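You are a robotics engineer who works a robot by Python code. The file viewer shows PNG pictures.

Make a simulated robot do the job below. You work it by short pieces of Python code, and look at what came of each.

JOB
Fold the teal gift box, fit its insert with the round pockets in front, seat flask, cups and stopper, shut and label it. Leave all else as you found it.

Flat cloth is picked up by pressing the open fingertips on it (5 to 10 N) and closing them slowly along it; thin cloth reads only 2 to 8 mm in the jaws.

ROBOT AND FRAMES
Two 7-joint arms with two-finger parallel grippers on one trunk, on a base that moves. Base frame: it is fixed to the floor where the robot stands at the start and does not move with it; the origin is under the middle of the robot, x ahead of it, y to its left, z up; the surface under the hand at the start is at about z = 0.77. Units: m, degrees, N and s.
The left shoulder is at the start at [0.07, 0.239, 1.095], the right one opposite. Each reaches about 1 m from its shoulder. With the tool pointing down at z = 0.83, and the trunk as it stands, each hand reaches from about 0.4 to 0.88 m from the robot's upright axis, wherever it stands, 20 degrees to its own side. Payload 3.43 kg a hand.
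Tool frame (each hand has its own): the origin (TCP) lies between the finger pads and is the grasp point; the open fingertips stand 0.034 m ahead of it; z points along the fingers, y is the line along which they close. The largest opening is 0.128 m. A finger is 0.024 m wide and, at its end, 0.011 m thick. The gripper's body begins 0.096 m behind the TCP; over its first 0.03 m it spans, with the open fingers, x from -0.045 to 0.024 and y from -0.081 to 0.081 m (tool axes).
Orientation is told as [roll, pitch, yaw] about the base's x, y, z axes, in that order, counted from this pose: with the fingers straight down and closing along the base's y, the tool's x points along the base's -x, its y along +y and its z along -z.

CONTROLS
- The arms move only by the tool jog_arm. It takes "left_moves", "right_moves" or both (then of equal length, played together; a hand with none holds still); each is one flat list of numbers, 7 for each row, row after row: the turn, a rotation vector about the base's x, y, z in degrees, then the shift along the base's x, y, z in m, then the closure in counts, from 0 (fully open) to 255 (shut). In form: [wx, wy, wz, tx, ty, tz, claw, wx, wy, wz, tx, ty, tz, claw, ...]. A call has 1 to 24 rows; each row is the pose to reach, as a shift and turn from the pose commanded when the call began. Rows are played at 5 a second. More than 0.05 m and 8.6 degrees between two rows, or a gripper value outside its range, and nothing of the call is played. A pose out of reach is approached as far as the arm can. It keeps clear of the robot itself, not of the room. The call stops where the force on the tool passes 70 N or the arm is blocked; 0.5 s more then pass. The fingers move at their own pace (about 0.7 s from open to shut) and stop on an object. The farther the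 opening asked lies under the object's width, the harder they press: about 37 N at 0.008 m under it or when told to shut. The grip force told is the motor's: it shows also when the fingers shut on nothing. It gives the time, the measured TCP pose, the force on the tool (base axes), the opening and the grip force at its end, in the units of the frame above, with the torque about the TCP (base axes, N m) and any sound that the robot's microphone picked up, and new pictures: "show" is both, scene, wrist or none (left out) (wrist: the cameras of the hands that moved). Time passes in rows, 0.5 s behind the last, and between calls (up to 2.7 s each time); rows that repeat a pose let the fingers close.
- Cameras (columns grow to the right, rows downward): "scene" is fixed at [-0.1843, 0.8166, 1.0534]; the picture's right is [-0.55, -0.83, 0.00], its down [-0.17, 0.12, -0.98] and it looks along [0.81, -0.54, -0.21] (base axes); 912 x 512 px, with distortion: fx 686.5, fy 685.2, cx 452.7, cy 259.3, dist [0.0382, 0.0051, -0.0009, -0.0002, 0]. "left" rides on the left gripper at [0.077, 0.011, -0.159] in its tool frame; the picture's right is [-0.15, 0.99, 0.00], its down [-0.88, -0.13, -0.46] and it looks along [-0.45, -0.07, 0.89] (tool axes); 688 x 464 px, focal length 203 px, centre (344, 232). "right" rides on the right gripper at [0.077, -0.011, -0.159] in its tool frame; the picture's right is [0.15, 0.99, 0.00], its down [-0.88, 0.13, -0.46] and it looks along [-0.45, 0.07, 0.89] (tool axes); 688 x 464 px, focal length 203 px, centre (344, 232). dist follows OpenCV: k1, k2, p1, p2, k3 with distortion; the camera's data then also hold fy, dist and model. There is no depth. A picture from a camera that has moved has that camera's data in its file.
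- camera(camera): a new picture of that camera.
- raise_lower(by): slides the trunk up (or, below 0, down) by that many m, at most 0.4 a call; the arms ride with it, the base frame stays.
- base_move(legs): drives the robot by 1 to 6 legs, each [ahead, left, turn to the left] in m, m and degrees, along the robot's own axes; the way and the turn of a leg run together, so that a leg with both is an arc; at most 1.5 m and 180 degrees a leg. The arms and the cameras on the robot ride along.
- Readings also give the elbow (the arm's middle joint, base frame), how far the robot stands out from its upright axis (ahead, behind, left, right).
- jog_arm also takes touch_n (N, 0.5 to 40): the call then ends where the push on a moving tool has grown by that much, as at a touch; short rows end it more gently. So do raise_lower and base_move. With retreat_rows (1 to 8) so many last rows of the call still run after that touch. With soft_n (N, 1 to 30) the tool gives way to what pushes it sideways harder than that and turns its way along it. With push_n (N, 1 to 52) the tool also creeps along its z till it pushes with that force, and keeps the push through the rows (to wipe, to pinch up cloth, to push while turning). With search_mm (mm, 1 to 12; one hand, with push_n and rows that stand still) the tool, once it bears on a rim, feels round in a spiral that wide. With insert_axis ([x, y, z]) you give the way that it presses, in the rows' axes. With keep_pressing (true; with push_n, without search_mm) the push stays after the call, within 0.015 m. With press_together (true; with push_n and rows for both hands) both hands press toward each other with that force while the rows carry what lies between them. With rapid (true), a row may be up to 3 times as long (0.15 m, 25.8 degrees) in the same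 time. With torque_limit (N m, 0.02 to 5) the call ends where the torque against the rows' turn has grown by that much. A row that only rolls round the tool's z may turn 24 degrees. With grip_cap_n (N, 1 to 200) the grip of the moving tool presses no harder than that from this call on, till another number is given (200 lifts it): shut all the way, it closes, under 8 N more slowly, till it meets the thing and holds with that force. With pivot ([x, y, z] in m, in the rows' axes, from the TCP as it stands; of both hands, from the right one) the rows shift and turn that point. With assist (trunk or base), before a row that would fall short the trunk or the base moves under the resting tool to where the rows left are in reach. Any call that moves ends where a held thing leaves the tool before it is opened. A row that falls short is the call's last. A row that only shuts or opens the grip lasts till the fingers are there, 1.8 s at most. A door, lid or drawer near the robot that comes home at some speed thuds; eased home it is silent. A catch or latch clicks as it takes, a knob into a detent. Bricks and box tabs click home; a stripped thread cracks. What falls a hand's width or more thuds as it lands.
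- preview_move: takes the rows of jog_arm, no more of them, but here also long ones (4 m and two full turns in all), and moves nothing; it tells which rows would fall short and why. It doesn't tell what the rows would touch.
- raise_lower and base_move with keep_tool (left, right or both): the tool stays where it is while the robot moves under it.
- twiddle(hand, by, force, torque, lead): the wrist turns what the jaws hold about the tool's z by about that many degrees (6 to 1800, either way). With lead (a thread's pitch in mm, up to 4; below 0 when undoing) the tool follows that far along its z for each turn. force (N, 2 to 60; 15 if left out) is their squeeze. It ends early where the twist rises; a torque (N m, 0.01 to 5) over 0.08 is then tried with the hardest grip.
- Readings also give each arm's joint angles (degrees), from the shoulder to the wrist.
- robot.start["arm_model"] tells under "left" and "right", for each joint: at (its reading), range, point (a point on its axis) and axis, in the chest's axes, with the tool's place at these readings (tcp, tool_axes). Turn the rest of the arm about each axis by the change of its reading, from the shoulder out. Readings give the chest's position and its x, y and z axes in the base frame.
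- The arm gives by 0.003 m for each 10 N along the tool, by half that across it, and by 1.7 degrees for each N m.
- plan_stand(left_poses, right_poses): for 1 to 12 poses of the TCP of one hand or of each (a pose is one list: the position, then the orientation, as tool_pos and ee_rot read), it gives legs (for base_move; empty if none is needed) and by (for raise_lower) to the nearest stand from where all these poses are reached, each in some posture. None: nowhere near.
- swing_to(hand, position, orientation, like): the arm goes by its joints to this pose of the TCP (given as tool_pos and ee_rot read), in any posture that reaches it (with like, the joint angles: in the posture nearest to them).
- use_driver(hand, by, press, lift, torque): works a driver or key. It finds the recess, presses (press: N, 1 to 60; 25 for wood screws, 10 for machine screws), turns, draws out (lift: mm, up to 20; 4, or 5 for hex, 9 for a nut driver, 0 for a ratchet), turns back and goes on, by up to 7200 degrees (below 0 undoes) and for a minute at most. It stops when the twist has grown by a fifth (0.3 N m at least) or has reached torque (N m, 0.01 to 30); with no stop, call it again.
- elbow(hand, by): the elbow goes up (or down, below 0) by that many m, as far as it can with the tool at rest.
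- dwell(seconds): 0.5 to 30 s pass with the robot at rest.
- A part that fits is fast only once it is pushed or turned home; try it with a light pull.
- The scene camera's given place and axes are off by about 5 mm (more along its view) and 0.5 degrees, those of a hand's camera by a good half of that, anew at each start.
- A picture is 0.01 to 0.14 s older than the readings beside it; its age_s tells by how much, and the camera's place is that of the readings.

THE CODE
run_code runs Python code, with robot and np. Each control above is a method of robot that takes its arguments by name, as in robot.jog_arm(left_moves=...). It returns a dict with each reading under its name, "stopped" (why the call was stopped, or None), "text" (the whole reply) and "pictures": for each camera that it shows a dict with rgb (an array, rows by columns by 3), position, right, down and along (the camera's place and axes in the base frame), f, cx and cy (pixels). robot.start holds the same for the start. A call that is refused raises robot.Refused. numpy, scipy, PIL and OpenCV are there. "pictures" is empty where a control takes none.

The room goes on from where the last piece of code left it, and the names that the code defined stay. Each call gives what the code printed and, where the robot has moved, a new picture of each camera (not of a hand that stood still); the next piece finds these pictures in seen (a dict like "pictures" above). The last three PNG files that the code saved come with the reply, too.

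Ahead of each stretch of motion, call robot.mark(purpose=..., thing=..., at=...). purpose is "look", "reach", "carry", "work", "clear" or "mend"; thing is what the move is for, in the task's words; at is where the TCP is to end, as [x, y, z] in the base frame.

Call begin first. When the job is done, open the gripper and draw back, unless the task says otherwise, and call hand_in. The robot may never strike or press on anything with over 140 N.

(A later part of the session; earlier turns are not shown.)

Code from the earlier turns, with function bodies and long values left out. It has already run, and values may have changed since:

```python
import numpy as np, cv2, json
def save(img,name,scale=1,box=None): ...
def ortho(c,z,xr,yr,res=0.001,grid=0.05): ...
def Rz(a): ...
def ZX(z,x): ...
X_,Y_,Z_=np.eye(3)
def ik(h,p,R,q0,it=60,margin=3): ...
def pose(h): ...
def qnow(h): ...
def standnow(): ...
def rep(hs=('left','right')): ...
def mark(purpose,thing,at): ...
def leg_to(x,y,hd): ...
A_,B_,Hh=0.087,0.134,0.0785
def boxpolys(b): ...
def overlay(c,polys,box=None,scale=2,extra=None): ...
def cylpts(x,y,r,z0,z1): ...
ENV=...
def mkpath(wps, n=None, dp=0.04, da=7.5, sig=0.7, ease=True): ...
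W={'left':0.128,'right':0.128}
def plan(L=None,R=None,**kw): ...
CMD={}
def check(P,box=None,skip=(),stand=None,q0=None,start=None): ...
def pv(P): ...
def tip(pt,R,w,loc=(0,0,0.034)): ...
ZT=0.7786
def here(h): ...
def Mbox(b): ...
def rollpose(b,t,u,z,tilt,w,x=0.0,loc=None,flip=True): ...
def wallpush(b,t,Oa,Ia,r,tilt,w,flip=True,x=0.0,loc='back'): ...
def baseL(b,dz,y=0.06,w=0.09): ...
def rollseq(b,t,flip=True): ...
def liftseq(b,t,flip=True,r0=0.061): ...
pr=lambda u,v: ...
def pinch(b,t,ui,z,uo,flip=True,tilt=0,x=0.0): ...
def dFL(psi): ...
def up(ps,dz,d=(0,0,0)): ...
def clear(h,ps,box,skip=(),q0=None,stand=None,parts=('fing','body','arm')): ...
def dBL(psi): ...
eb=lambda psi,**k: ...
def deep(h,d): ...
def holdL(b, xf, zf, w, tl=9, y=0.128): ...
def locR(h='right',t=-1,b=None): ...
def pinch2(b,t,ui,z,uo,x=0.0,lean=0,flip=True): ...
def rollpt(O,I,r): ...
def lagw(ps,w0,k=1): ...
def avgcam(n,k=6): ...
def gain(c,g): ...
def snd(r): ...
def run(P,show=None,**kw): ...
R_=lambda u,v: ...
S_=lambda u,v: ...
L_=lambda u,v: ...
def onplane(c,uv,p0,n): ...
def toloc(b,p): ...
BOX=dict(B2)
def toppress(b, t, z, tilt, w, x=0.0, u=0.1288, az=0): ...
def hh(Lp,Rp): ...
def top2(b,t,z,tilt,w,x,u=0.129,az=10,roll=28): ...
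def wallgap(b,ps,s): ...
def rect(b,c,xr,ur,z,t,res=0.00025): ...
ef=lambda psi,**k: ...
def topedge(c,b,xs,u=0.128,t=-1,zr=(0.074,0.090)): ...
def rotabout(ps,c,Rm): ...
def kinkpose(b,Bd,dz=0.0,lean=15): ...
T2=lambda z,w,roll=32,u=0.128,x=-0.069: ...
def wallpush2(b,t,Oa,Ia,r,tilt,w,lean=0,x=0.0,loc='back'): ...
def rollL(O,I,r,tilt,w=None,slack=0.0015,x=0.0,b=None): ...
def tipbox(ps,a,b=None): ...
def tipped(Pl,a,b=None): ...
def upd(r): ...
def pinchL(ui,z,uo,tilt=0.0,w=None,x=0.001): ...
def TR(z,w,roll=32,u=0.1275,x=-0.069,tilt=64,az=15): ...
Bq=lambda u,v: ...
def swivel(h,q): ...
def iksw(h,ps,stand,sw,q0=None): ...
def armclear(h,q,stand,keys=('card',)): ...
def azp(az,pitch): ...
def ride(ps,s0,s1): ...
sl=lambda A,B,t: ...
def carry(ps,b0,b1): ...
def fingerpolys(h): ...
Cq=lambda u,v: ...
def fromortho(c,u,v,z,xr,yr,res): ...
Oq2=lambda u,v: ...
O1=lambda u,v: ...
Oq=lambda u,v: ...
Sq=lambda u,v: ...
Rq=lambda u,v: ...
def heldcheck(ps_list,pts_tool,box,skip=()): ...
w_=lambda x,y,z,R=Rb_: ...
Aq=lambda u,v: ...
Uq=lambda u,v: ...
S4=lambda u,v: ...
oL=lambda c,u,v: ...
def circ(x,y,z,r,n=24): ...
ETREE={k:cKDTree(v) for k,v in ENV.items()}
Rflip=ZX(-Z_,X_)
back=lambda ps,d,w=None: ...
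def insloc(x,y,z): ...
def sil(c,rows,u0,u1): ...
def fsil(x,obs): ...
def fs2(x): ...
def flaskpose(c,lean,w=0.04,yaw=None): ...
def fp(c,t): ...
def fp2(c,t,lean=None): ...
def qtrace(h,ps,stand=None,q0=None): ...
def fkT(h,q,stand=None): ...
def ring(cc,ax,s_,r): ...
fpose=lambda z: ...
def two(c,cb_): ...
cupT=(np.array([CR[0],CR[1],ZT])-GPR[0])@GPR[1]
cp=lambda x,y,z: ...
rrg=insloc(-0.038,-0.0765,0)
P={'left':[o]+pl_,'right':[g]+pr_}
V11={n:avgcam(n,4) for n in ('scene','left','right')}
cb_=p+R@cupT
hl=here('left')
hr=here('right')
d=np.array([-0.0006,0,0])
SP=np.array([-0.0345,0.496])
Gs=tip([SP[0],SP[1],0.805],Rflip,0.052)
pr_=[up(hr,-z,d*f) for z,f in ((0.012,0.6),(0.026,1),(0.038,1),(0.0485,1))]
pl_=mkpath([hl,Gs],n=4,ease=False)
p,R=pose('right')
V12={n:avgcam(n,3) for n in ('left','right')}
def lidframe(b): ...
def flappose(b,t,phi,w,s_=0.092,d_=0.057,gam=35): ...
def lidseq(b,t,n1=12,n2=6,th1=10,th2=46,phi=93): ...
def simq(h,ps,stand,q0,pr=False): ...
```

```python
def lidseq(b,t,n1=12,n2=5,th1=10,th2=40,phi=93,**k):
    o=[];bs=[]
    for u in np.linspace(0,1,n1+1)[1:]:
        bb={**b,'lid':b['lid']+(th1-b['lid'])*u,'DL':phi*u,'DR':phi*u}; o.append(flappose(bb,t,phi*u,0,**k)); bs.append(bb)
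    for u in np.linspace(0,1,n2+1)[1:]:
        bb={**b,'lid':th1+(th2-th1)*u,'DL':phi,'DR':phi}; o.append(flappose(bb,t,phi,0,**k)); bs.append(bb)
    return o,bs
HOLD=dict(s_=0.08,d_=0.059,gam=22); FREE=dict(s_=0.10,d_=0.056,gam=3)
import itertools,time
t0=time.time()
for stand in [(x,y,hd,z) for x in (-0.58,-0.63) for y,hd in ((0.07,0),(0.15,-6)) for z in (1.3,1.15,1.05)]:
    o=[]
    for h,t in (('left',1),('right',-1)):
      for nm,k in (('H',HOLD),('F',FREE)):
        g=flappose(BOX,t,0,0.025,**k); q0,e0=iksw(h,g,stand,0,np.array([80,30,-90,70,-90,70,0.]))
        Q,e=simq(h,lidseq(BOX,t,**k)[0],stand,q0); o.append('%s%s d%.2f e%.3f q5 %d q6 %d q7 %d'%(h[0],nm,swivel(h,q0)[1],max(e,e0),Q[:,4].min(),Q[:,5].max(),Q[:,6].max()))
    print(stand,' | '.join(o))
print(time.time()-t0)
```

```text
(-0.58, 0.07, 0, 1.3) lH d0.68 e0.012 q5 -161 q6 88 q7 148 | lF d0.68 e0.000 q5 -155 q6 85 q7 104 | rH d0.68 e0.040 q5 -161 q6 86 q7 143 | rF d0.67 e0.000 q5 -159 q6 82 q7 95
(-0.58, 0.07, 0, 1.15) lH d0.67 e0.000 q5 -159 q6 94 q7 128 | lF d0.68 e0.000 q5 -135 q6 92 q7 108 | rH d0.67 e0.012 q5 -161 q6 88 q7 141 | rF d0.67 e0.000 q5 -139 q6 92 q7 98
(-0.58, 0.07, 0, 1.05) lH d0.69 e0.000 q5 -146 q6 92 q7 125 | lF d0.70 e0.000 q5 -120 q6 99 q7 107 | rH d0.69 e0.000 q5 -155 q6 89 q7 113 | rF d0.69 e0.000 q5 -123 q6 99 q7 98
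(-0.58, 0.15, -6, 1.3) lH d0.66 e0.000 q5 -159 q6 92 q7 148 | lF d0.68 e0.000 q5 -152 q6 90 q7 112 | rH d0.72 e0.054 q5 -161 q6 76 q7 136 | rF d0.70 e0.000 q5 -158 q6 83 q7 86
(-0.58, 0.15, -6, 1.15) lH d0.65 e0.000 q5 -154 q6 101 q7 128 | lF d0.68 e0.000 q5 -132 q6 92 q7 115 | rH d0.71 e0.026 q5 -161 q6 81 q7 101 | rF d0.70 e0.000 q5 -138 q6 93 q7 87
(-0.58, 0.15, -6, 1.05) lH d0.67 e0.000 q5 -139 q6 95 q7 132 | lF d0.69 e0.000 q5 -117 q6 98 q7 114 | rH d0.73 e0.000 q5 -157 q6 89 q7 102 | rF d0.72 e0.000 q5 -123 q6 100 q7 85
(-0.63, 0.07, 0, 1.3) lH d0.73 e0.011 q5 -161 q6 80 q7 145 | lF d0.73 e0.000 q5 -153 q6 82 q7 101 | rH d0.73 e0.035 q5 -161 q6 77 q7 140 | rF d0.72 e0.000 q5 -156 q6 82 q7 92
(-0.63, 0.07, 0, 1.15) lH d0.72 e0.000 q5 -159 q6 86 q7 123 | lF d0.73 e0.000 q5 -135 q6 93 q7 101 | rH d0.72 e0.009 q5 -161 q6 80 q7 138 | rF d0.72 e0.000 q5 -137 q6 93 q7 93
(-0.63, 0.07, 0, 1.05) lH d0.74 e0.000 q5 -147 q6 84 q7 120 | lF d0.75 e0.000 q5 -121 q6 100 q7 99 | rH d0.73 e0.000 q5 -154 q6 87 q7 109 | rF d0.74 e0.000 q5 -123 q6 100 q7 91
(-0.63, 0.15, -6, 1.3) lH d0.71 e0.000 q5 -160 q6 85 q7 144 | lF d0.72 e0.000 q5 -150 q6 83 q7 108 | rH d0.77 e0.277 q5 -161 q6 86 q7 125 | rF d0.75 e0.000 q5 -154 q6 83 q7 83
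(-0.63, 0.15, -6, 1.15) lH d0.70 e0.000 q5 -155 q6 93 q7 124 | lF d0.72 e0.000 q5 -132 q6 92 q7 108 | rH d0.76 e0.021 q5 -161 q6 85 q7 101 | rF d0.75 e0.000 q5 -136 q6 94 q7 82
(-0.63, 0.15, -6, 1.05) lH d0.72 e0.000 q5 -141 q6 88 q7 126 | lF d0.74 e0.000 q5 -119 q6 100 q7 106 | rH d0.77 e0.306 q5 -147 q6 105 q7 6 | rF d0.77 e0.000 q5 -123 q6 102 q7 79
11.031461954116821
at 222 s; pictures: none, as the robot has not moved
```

```python
hl=here('left'); hr=here('right'); GPL=pose('left')
stT=(np.array([SP[0],SP[1],ZT])-GPL[0])@GPL[1]; stT[1]=0; print(stT)
stPT=(cylpts(*SP,0.02,ZT,0.825)-GPL[0])@GPL[1]
sp=lambda x,y,z:(np.array([x,y,z])-Rflip@stT,Rflip,0.028)
rm=insloc(-0.038,0,0)
g=(hl[0]+[0,0.001,0],hl[1],0.028); o=(hr[0],hr[1],0.063)
wl=[g,sp(-0.028,0.49,0.80),sp(0.02,0.38,0.835),sp(0.03,0.22,0.88),sp(0.022,0.08,0.882),sp(rm[0],rm[1]+0.004,0.868),sp(rm[0],rm[1],0.825)]
preR=back(flappose(BOX,-1,0,0.026,**HOLD),0.085); print(preR[0])
wr=[o,up(o,0.06),(np.array([0.04,-0.16,0.935]),sl(o[1],preR[1],0.25),0.055),(np.array([0.075,-0.27,0.99]),sl(o[1],preR[1],0.7),0.04),up(preR,0.01,(-0.01,-0.025,0)),preR]
pl_=mkpath(wl,dp=0.04,sig=0.6); pr_=mkpath(wr,n=len(pl_),sig=0.5); print(len(pl_),len(pr_)); P={'left':[(hl[0],hl[1],0.028)]+pl_,'right':[o]+pr_}
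check(P,BOX,skip=('stop',)); heldcheck(pl_,stPT,BOX,skip=('stop',)); pv(P)
```

```text
[0.0012 0.     0.0613]
[ 0.1478 -0.2193  1.0488]
16 16
rows 17 ik {'left': array([0.   , 0.003]), 'right': array([0.   , 0.001])} q {'left': array([  54.,    1., -103.,  106., -128.,   88.,  114.]), 'right': array([  86.,   70., -109.,  117.,  -83.,   56.,  -53.])}
  near: r-fing-b_F 0.010@0, r-fing-b_IR 0.011@0, r-fing-b_FR 0.015@0, r-fing-b_OR 0.016@0, r-body-b_tuck 0.019@5, r-body-b_DR 0.021@5, r-body-b_lid 0.022@5, l-fing-table 0.026@0, r-fing-b_DR 0.029@16, l-body-b_tuck 0.034@11
  held: b_OL 0.021@10, b_IL 0.021@10, b_FL 0.026@10, b_F 0.029@15, b_base 0.044@15, b_BL 0.046@10
every row is in reach
at 222 s; pictures: scene
```

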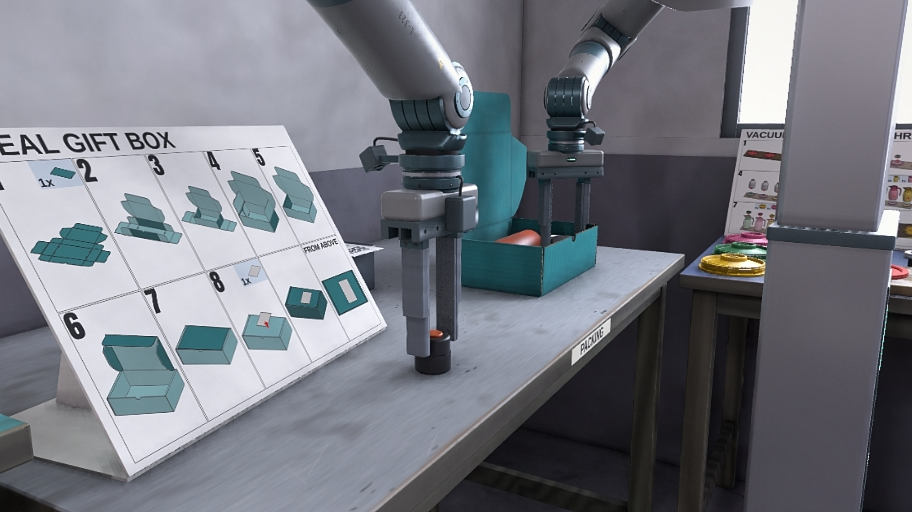

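```python
print([np.round(p[0],3) for p in pl_[-5:]])
mark('carry','stopper',sp(rm[0],rm[1],0.7846)[0])
r=run(P); rep()
V13={n:avgcam(n,4) for n in ('scene','left','right')}
p,R=pose('left'); sb=p+R@stT; print(sb)
save(V13['left']['rgb'],'a.png',4,(220,70,500,290))
xr=(-0.03,0.07); yr=(-0.04,0.06)
save(np.hstack([ortho(V13['left'],0.798,xr,yr,0.0002,0.01),ortho(V13['left'],sb[2]+0.001,xr,yr,0.0002,0.01),ortho(V13['left'],sb[2]+0.044,xr,yr,0.0002,0.01)]),'b.png')
```

```text
[array([0.022, 0.094, 0.942]), array([0.02 , 0.057, 0.938]), array([0.02 , 0.024, 0.926]), array([0.019, 0.009, 0.899]), array([0.019, 0.007, 0.886])]
t 228.2 stopped: None []
  l p [0.0187 0.0045 0.8874] z [ 0.002  0.003 -1.   ] x [ 1.    -0.001  0.002] F [-0.5 -0.4 -0.2] M [ 0.02  0.04 -0.01] w 0.0372 g 33.2 q [  54.    0. -103.  106. -129.   89.  114.]
  r p [ 0.1483 -0.2187  1.0502] z [-0.011  0.372 -0.928] x [0.017 0.928 0.371] F [-1.1 -1.   0.2] M [ 0.04 -0.02 -0.03] w 0.026 g 0.1 q [  87.   70. -110.  118.  -84.   56.  -52.]
[0.02   0.0047 0.8261]
at 228 s; pictures: scene, right, left, a.png, b.png
```

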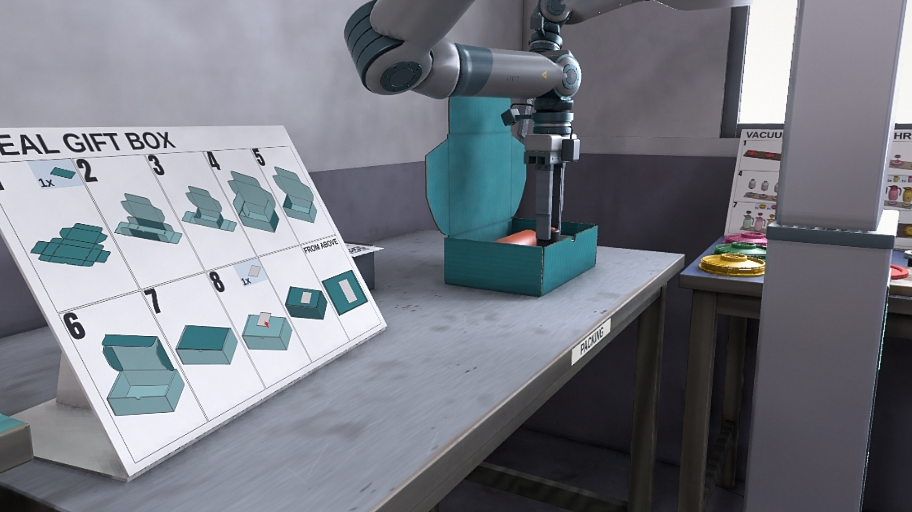

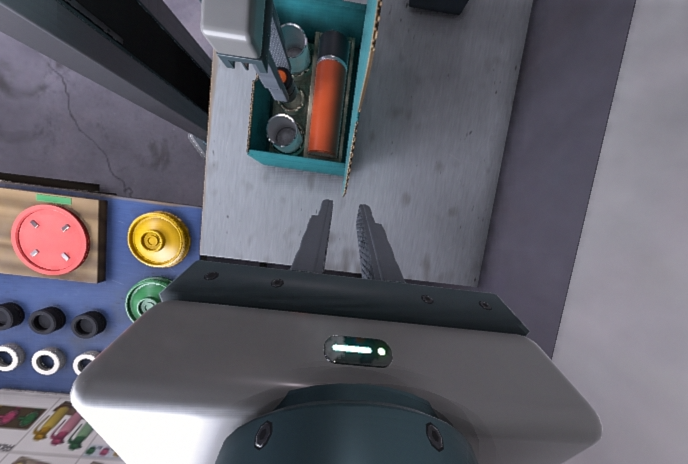

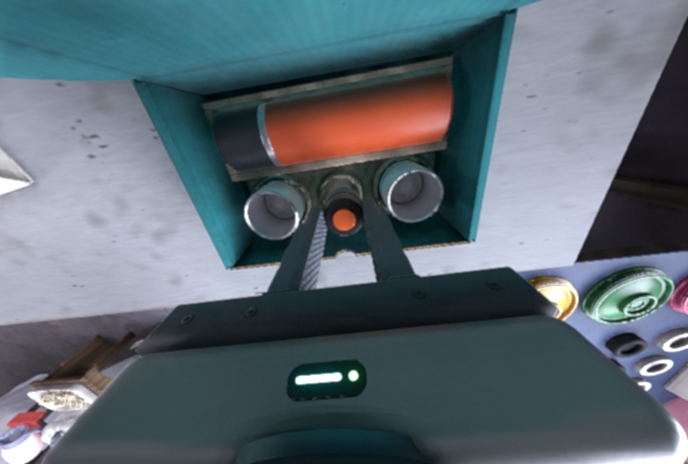

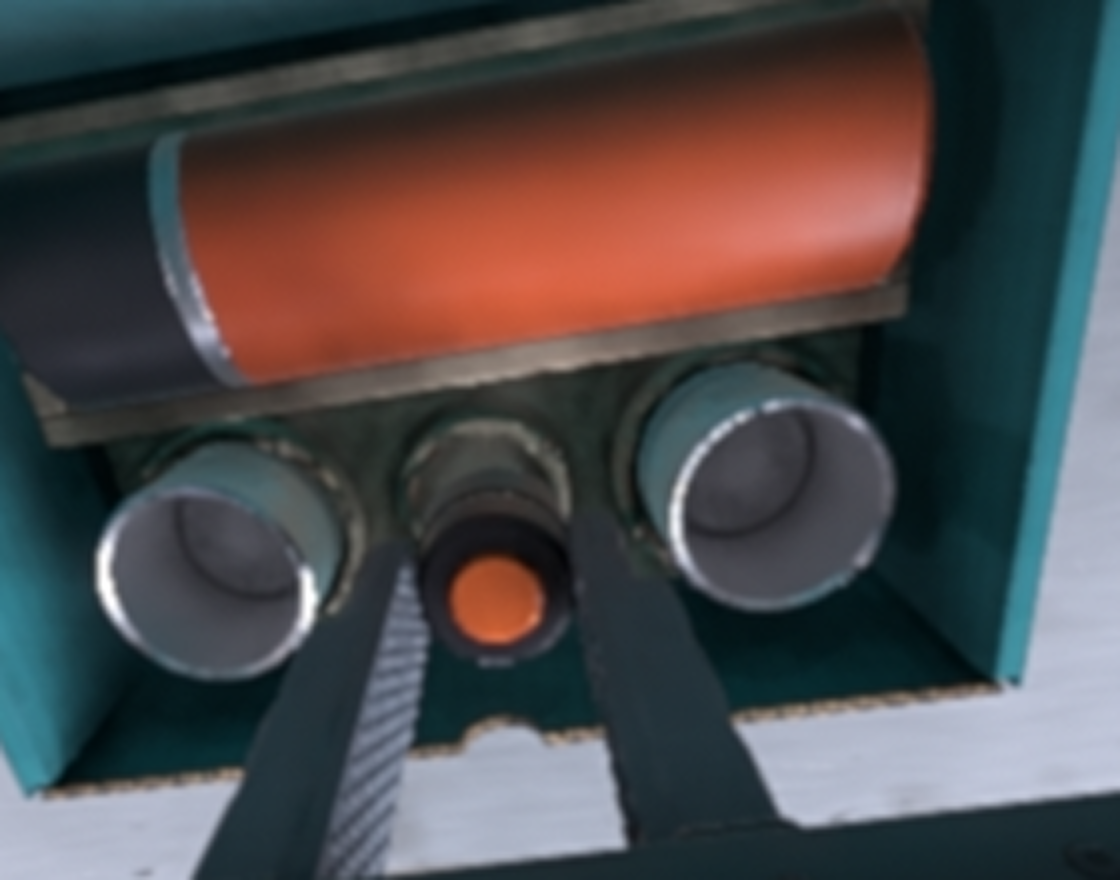

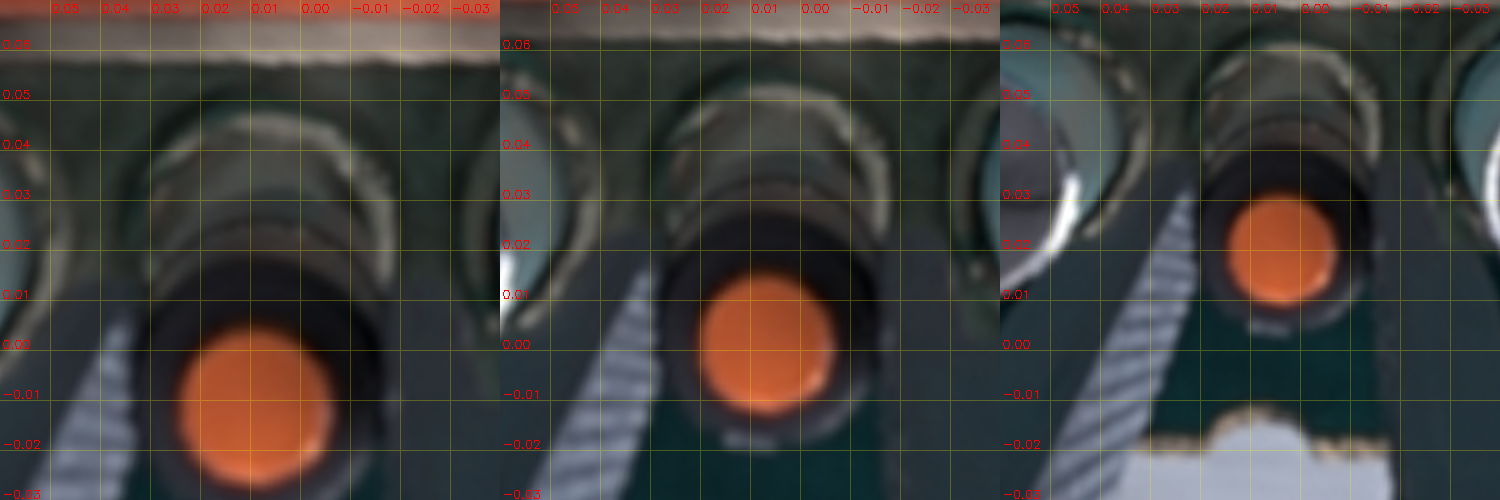

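```python
CMD.pop('left',None); hl=here('left'); d=np.array([0.0005,0.0027,0])
pl_=[up(hl,-z,d*f) for z,f in ((0.010,0.7),(0.022,1),(0.033,1),(0.042,1))]
mark('carry','stopper',pl_[-1][0])
r=run({'left':pl_},touch_n=5); rep(['left'])
p,R=pose('left'); print('bottom',p+R@stT)
V14={n:avgcam(n,3) for n in ('left','right')}
save(V14['left']['rgb'],'a.png',4,(210,50,500,290)); save(V14['right']['rgb'],'b.png',5,(230,0,410,220))
```

```text
> stopped in row 4 (left hand): the force on the tool changed by as much as was asked; the commanded pose now lies on the row's line, as far along as the tool got
STOPPED stopped in row 4 (left hand): the force on the tool changed by as much as was asked; the commanded pose now lies on the row's line, as far along as the tool got
t 230.7 stopped: stopped in row 4 (left hand): the force on the tool changed by as much as was asked; the commanded pose now lies on the row's line, as far along as the tool got []
  l p [0.022  0.008  0.8463] z [ 0.     0.005 -1.   ] x [ 1.    -0.001  0.   ] F [ 0.2 -0.5  0.8] M [-0.   -0.02  0.01] w 0.0372 g 33.3 q [  51.    1. -105.  102. -132.   86.  112.]
bottom [0.0231 0.0083 0.785 ]
at 231 s; pictures: scene, left, a.png, b.png
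```

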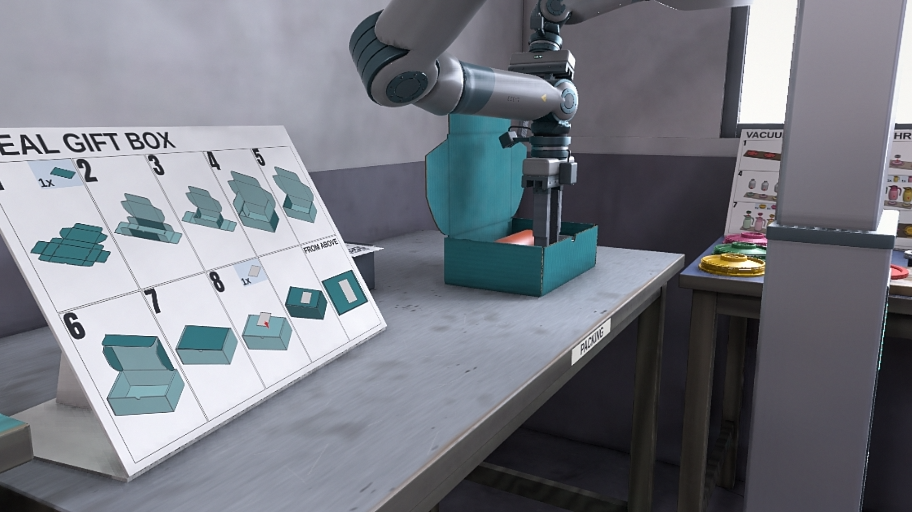

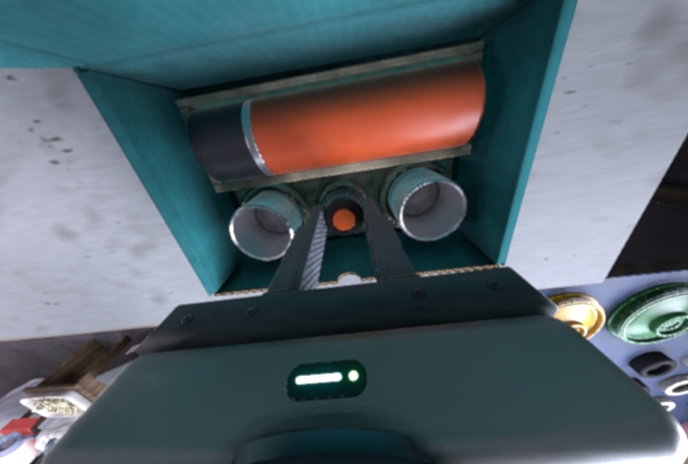

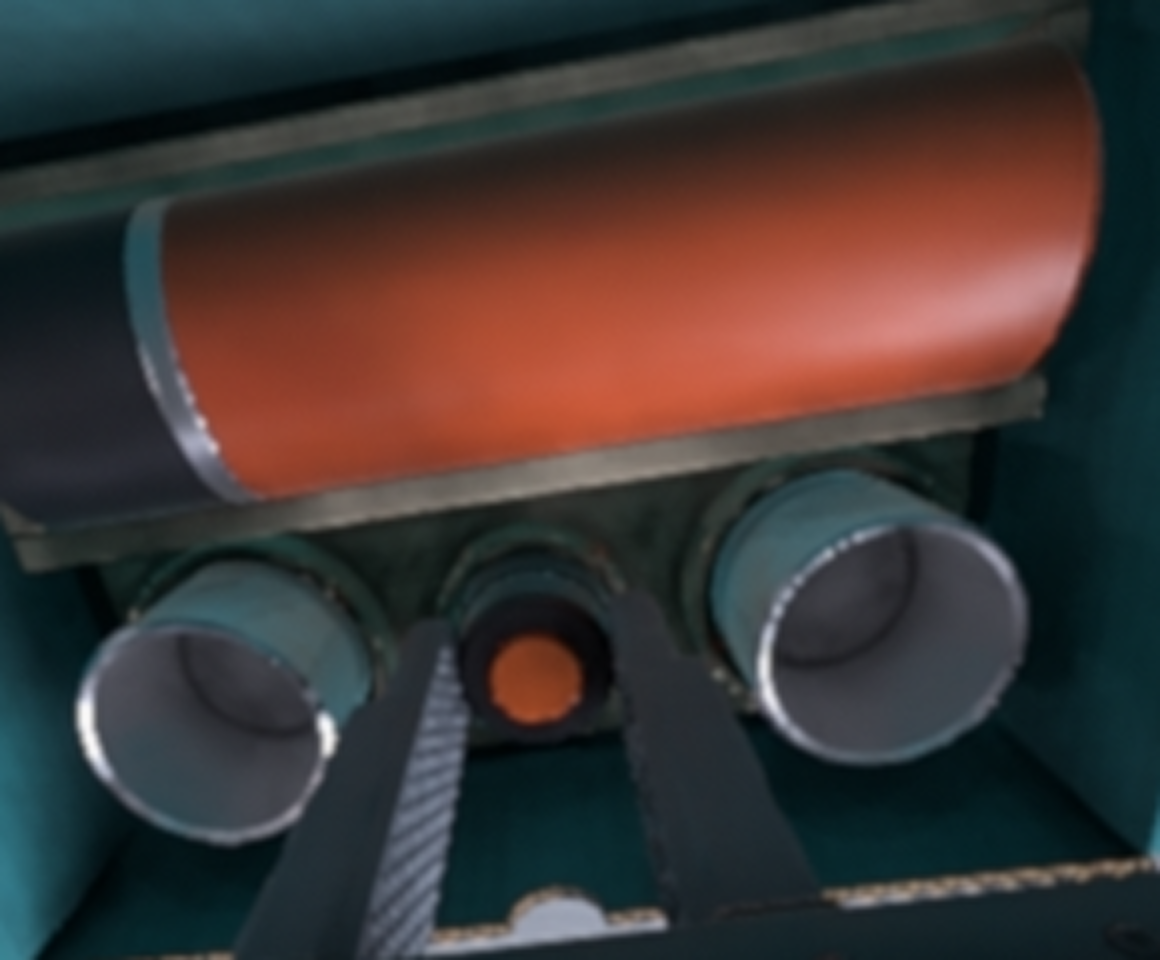

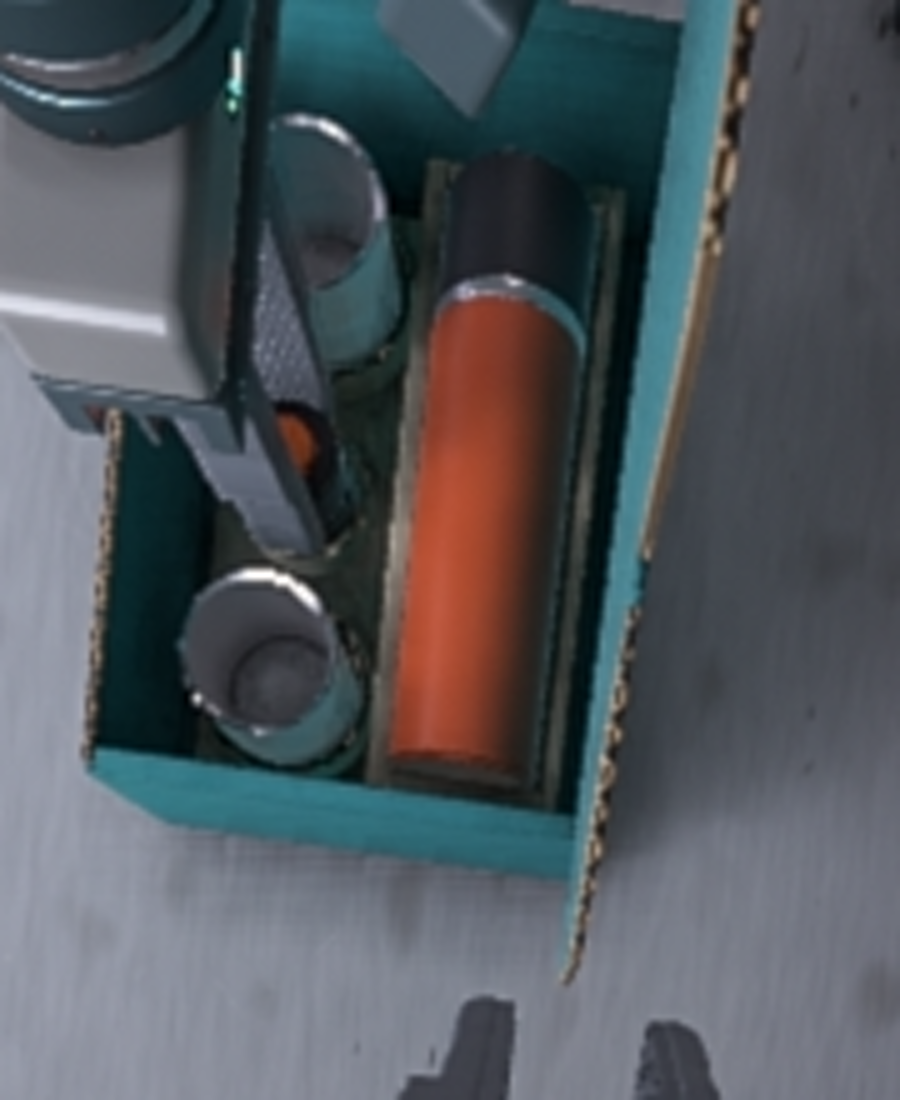

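```python
ENV.pop('stop',None); ETREE.pop('stop',None)
FREE=dict(s_=0.10,d_=0.056,gam=5)
hl=here('left'); o=(hl[0],hl[1],0.044)
preL=back(flappose(BOX,1,0,0.026,**FREE),0.08); print(preL[0])
wl=[o,up(o,0.065),(np.array([0.03,0.06,0.975]),sl(o[1],preL[1],0.35),0.04),(np.array([0.075,0.16,1.055]),sl(o[1],preL[1],0.8),0.03),preL]
pl_=[o]+mkpath(wl,sig=0.6); P={'left':pl_}; q=check(P,BOX); pv(P)
ST2=(-0.58,0.08,0,1.06)
gl=flappose(BOX,1,0,0.02,**FREE); gr=flappose(BOX,-1,0,0.02,**HOLD)
q0={'left':iksw('left',gl,ST2,0,np.array([80,30,-90,70,-90,70,0.]))[0],'right':iksw('right',gr,ST2,0,np.array([80,30,-90,70,-90,70,0.]))[0]}
a,bs=lidseq(BOX,1,**FREE); b_,_=lidseq(BOX,-1,**HOLD)
check({'left':[(x[0],x[1],0.003) for x in a],'right':[(x[0],x[1],0.003) for x in b_]},bs,skip=('DL','DR'),stand=ST2,q0=q0)
for h,ps_ in (('left',preL),('right',here('right'))):
    print(h,swivel(h,iksw(h,ps_,ST2,0,q0[h])[0]))
```

```text
[0.154  0.1961 1.072 ]
rows 16 ik {'left': array([0.   , 0.001])} q {'left': array([  87.,   32., -105.,  127., -102.,   73.,   10.])}
  near: l-fing-b_DL 0.023@13, l-body-b_tuck 0.029@4, l-fing-b_base 0.031@0, l-body-b_lid 0.033@0, l-fing-table 0.034@0
every row is in reach
rows 17 ik {'left': array([0., 0.]), 'right': array([0.   , 0.004])} q {'left': array([ 109.,   23., -106.,  126., -124.,   84.,  111.]), 'right': array([ 101.,   42., -114.,  140., -157.,   89.,  112.])}
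  near: r-fing-b_OR 0.012@16, r-fing-b_IR 0.012@16, r-fing-b_FR 0.022@16, l-fing-b_OL 0.032@16, l-fing-b_IL 0.032@16
left (np.float64(3.347213084723851e-14), np.float64(0.7235682047886552), np.float64(0.1273740132261909))
right (np.float64(-9.30610322869288e-10), np.float64(0.7116581866104082), np.float64(0.14278357788900284))
at 231 s; pictures: scene
```

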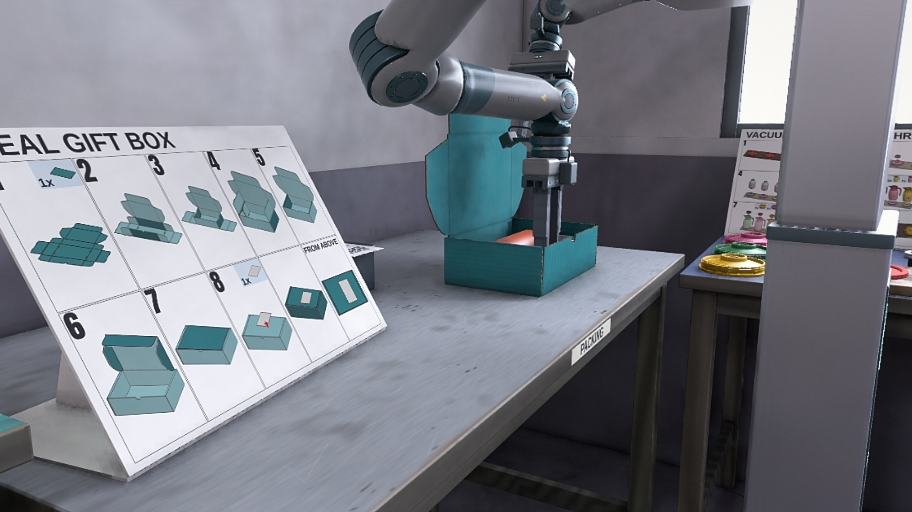

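```python
mark('reach','lid dust flaps',gl[0])
r=run(P); rep()
V15={n:avgcam(n,4) for n in ('scene','left','right')}
ST2=(-0.592,0.08,0,1.06)
lg=leg_to(*ST2[:3]); print(lg)
r=upd(robot.base_move(legs=[lg],keep_tool='both')); CMD.clear(); print(r['stopped'],standnow()); rep()
print([swivel(h,qnow(h)) for h in W])
```

```text
t 234.9 stopped: None []
  l p [0.1528 0.1963 1.0737] z [-0.022 -0.085 -0.996] x [-0.009 -0.996  0.085] F [-0.1  0.4  1.4] M [ 0.01 -0.   -0.01] w 0.0264 g 0.2 q [  86.   32. -104.  128. -102.   75.   10.]
  r p [ 0.1484 -0.2189  1.0503] z [-0.011  0.372 -0.928] x [0.017 0.928 0.371] F [0.6 0.3 0.1] M [ 0.01 -0.02  0.03] w 0.026 g 0.1 q [  87.   71. -110.  118.  -84.   57.  -52.]
[-0.2977727597541723, -0.07206724884139652, 4.039999999999999]
None (np.float64(-0.5849896726019389), np.float64(0.0792650263905377), np.float64(0.16000000000000014), np.float64(1.4112))
t 242.0 stopped: None []
  l p [0.1535 0.1991 1.0716] z [-0.017 -0.087 -0.996] x [-0.009 -0.996  0.087] F [-0.4  0.8 -1. ] M [0.03 0.02 0.02] w 0.0264 g 0.0 q [ 85.  19. -98.  63. -85.  76. -47.]
  r p [ 0.1483 -0.215   1.0491] z [-0.01   0.375 -0.927] x [0.014 0.927 0.375] F [ 0.  -0.4  0.1] M [-0.03 -0.03  0.  ] w 0.026 g 0.1 q [  83.   38. -100.   60.  -66.   68.  -74.]
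[(np.float64(6.740826330672091), np.float64(0.6885710780021098), np.float64(0.16832855310591335)), (np.float64(10.657133540055971), np.float64(0.6960139546237818), np.float64(0.1605677040615676))]
at 242 s; pictures: scene, left
```

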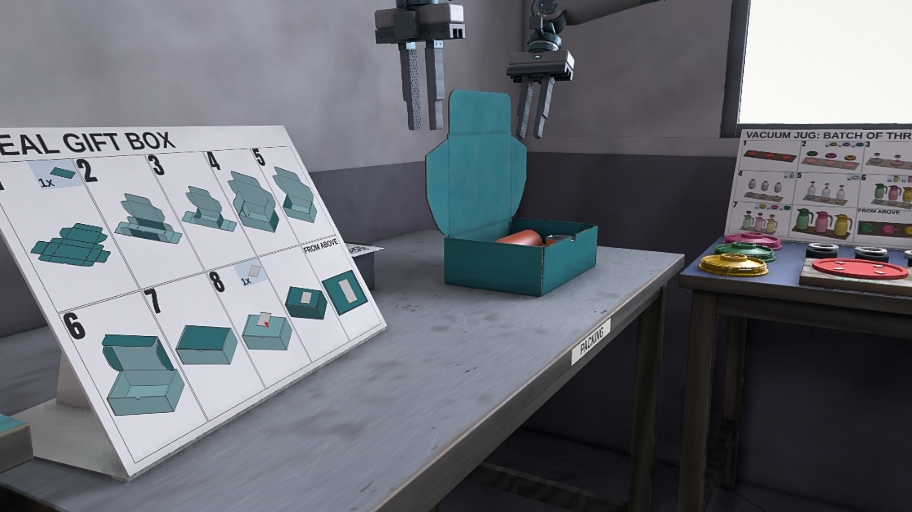

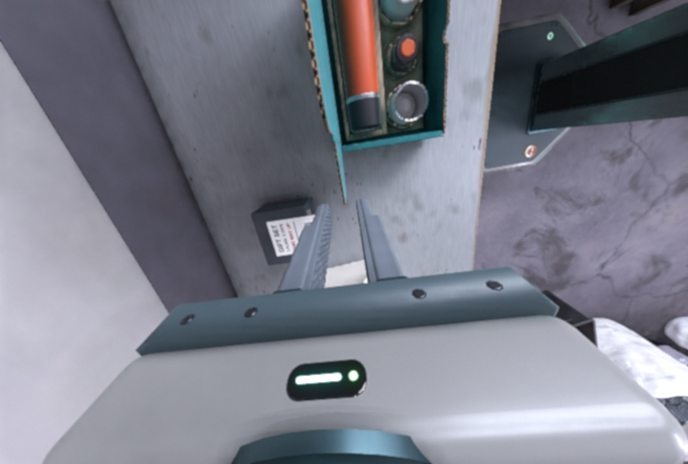

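```python
r=upd(robot.raise_lower(by=float(1.06-standnow()[3]),keep_tool='both')); CMD.clear(); print(r['stopped'],standnow()); rep()
print([np.round(swivel(h,qnow(h)),2) for h in W])
V16={n:avgcam(n,5) for n in ('scene','left','right')}
Pl=boxpolys(BOX)
save(overlay(V16['left'],Pl,(260,0,470,230),4),'a.png'); save(overlay(V16['right'],Pl,(220,0,430,230),4),'b.png'); save(overlay(V16['scene'],Pl,(390,70,620,305),4),'c.png')
```

```text
None (np.float64(-0.5871138379356536), np.float64(0.0803821305195451), np.float64(0.16000000000000014), np.float64(1.0615))
t 247.6 stopped: None []
  l p [0.153  0.199  1.0732] z [-0.017 -0.087 -0.996] x [-0.009 -0.996  0.087] F [-0.4  0.8  0.4] M [ 0.   -0.01 -0.01] w 0.0264 g 0.1 q [111.  13. -90.  48. -73. 104. -53.]
  r p [ 0.1481 -0.2165  1.0499] z [-0.01   0.375 -0.927] x [0.014 0.927 0.375] F [-0.4 -0.5 -0.3] M [ 0.05  0.02 -0.01] w 0.026 g 0.1 q [110.  35. -96.  53. -59.  97. -67.]
[array([3.52, 0.73, 0.12]), array([1.23, 0.71, 0.14])]
at 248 s; pictures: scene, a.png, b.png, c.png
```

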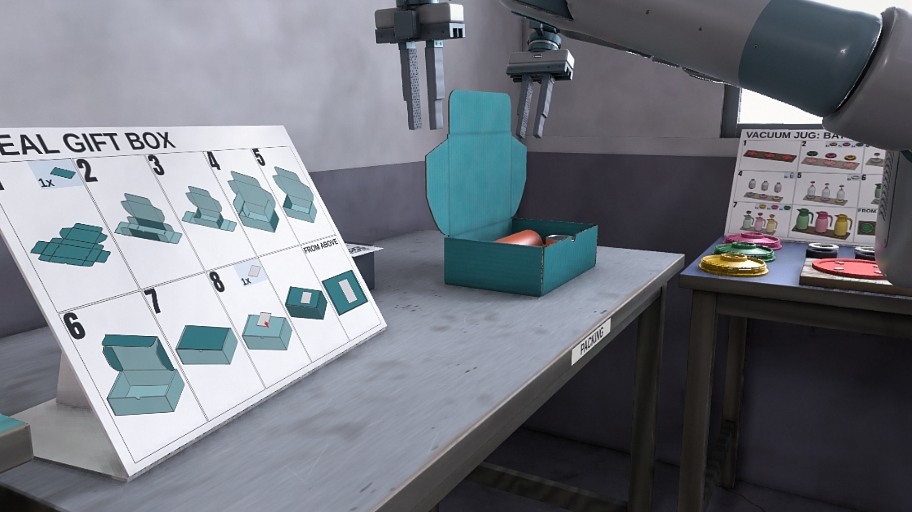

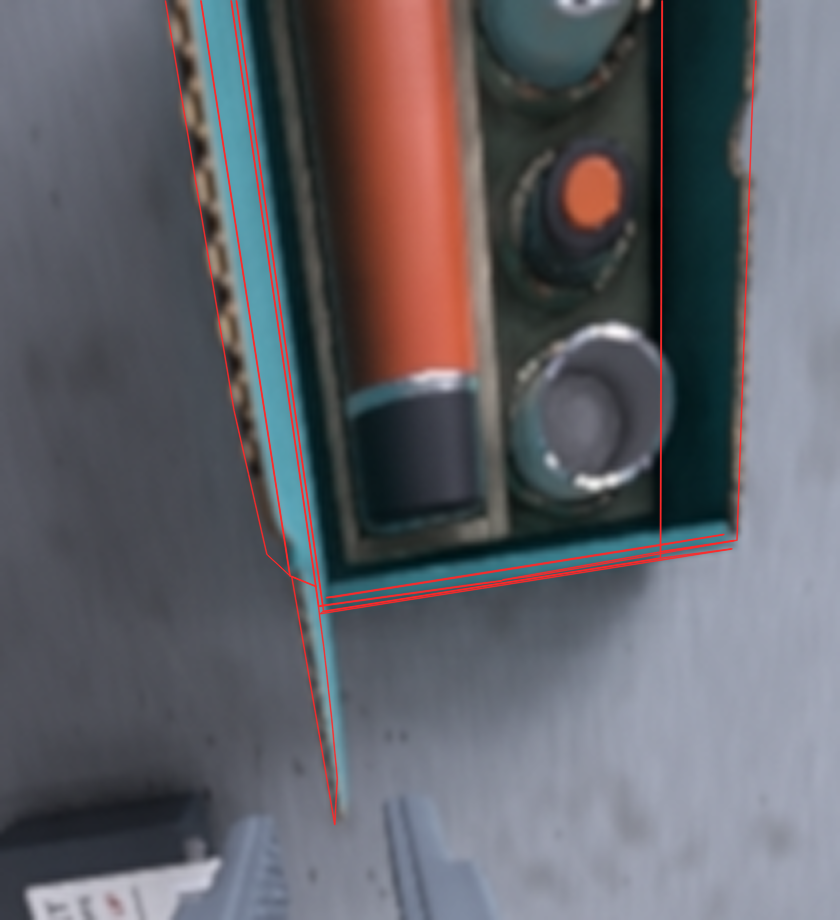

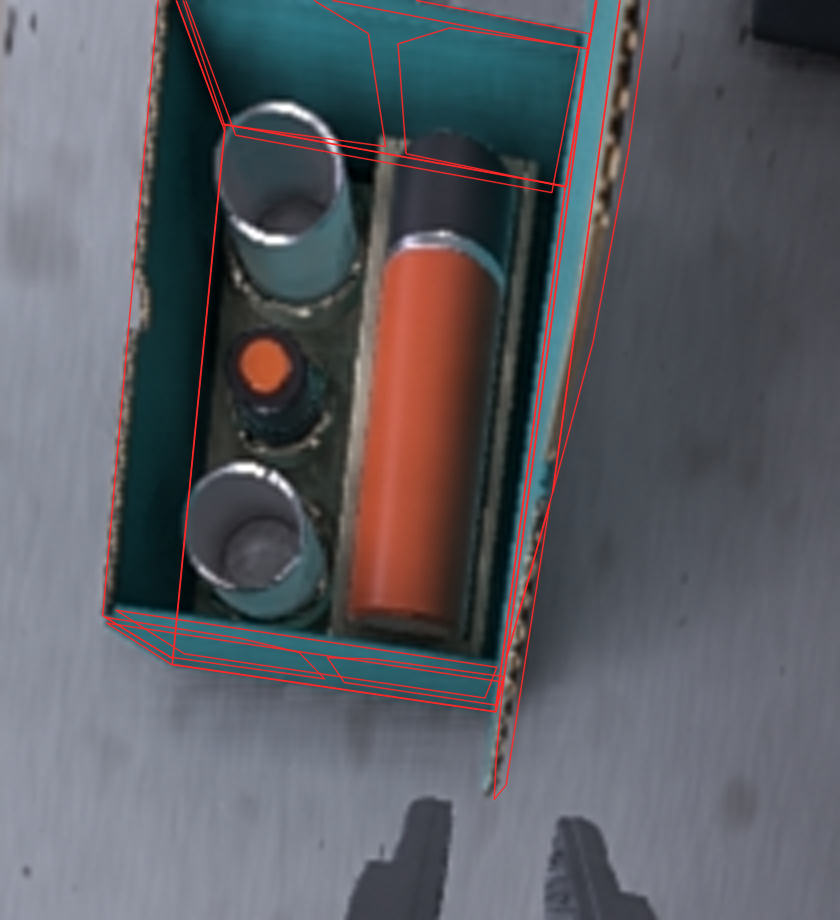

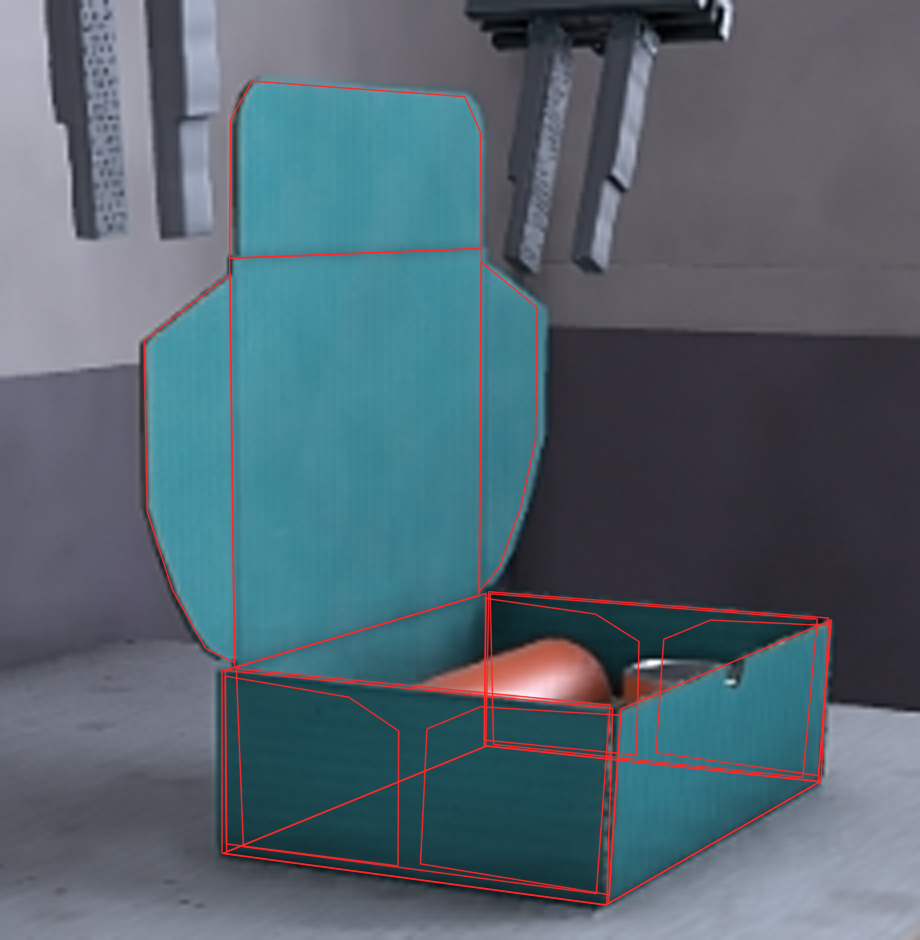

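```python
l,rr=V16['left'],V16['right']
save(np.vstack([ortho(l,0.860,(-0.05,0.17),(-0.06,0.17),0.00025,0.01)]),'a.png')
save(np.vstack([ortho(rr,0.860,(-0.05,0.17),(-0.15,0.16),0.00025,0.01)]),'b.png')
rows=[]
for c_,yr in ((l,(0.06,0.22)),(rr,(-0.20,-0.04))):
    rows.append(np.hstack([ortho(c_,z,(0.125,0.175),yr,0.00025,0.01)[:200,:640] for z in (0.999,1.1005)]))
save(np.vstack(rows),'c.png')
```

```text
at 248 s; pictures: a.png, b.png, c.png
```

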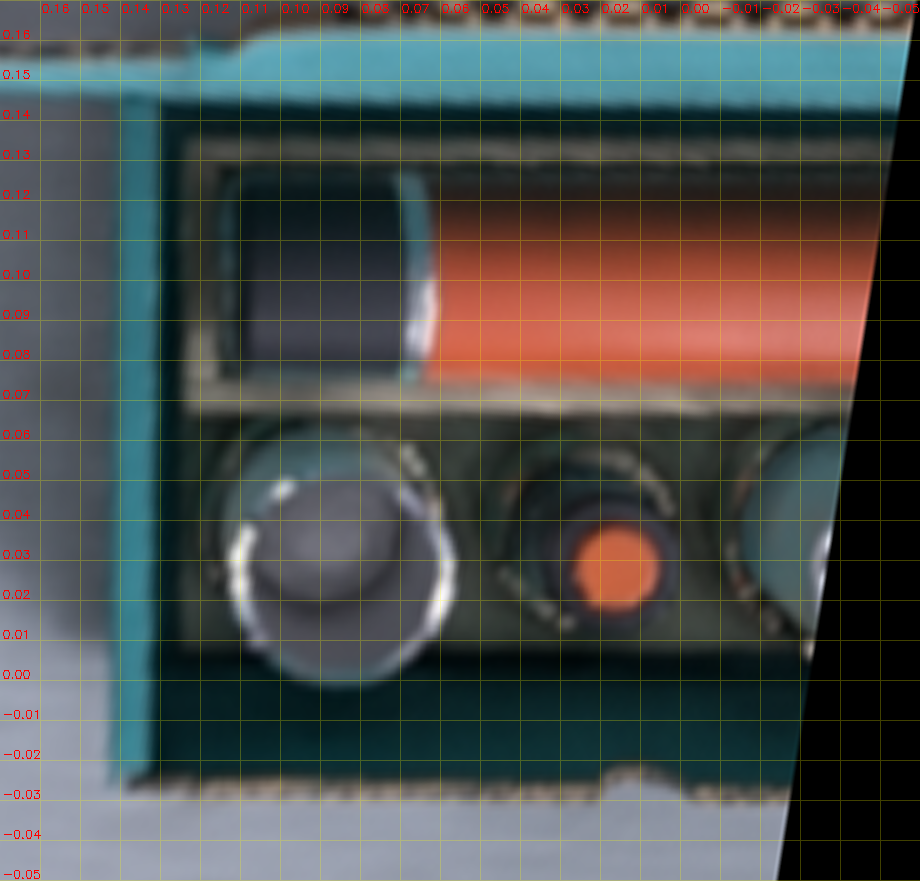

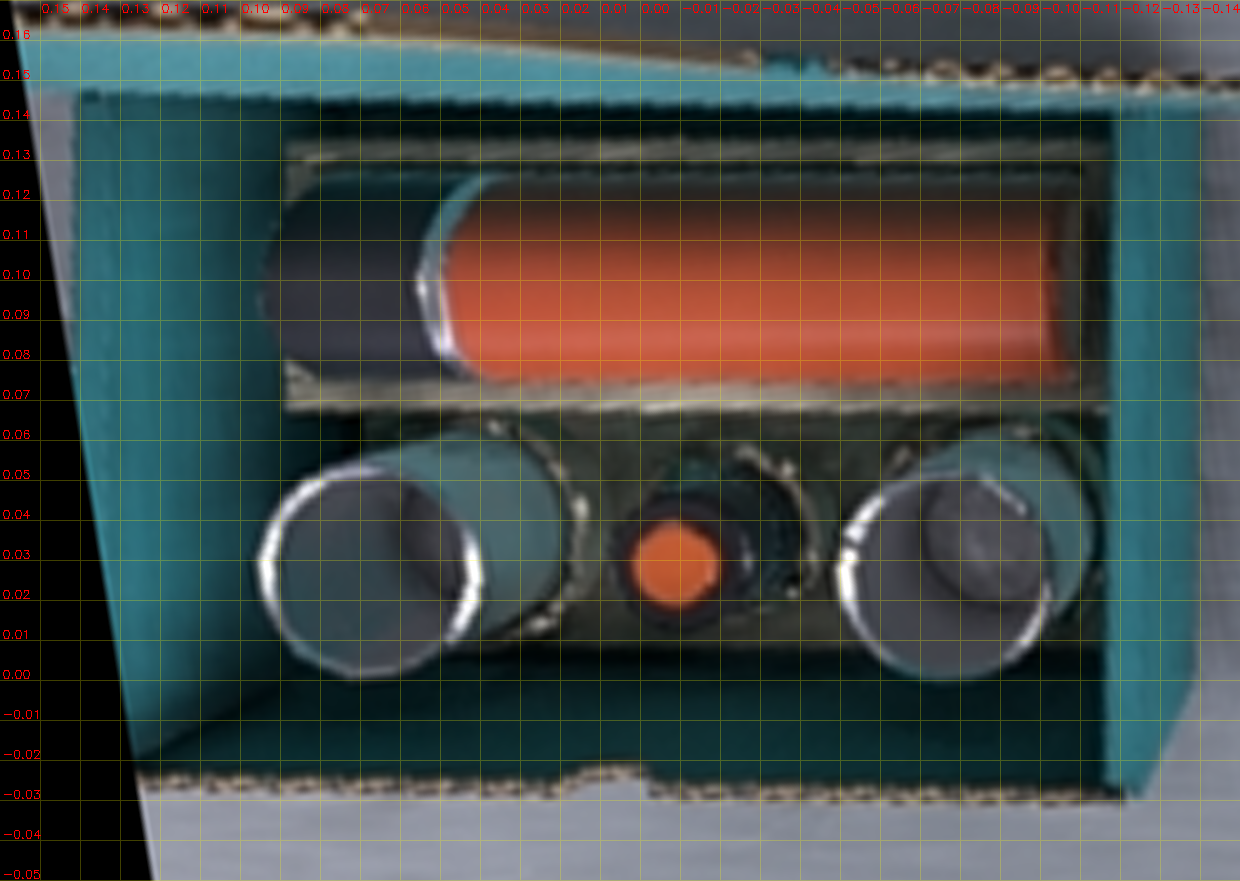

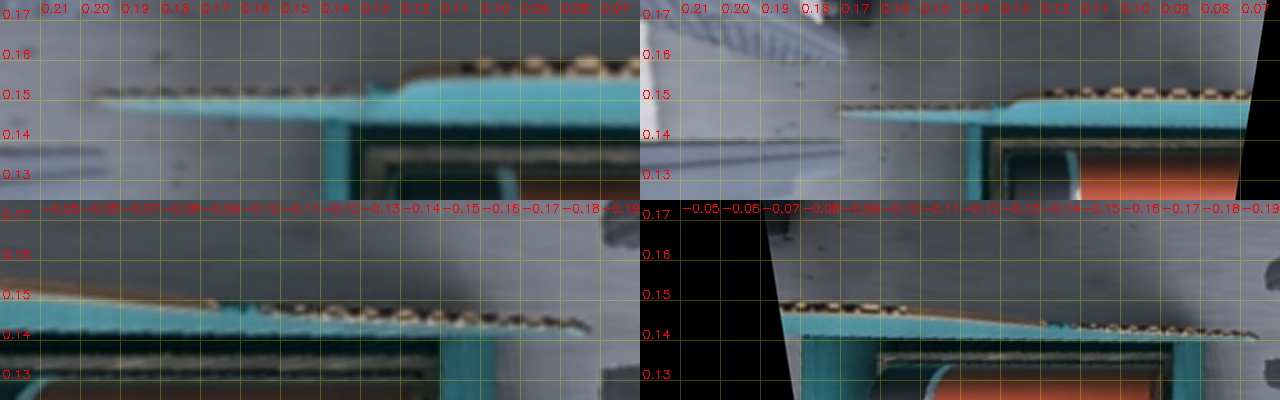

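```python
BOX.update(x=0.0578,y=0.007,yaw=-0.9,B=89.5,lid=-0.6,F=89.5)
OFF={'left':np.array([-0.0003,-0.0015,0]),'right':np.array([-0.0003,0.0015,0])}
sh=lambda h,ps:(ps[0]+OFF[h],ps[1],ps[2])
gl=sh('left',flappose(BOX,1,0,0.018,**FREE)); gr=sh('right',flappose(BOX,-1,0,0.018,**HOLD))
P=plan(L=[gl],R=[gr],dp=0.03)
a,bs=lidseq(BOX,1,**FREE); b_,_=lidseq(BOX,-1,**HOLD)
pv({'left':P['left']+[sh('left',x) for x in a],'right':P['right']+[sh('right',x) for x in b_]})
```

```text
every row is in reach
at 248 s; pictures: scene
```

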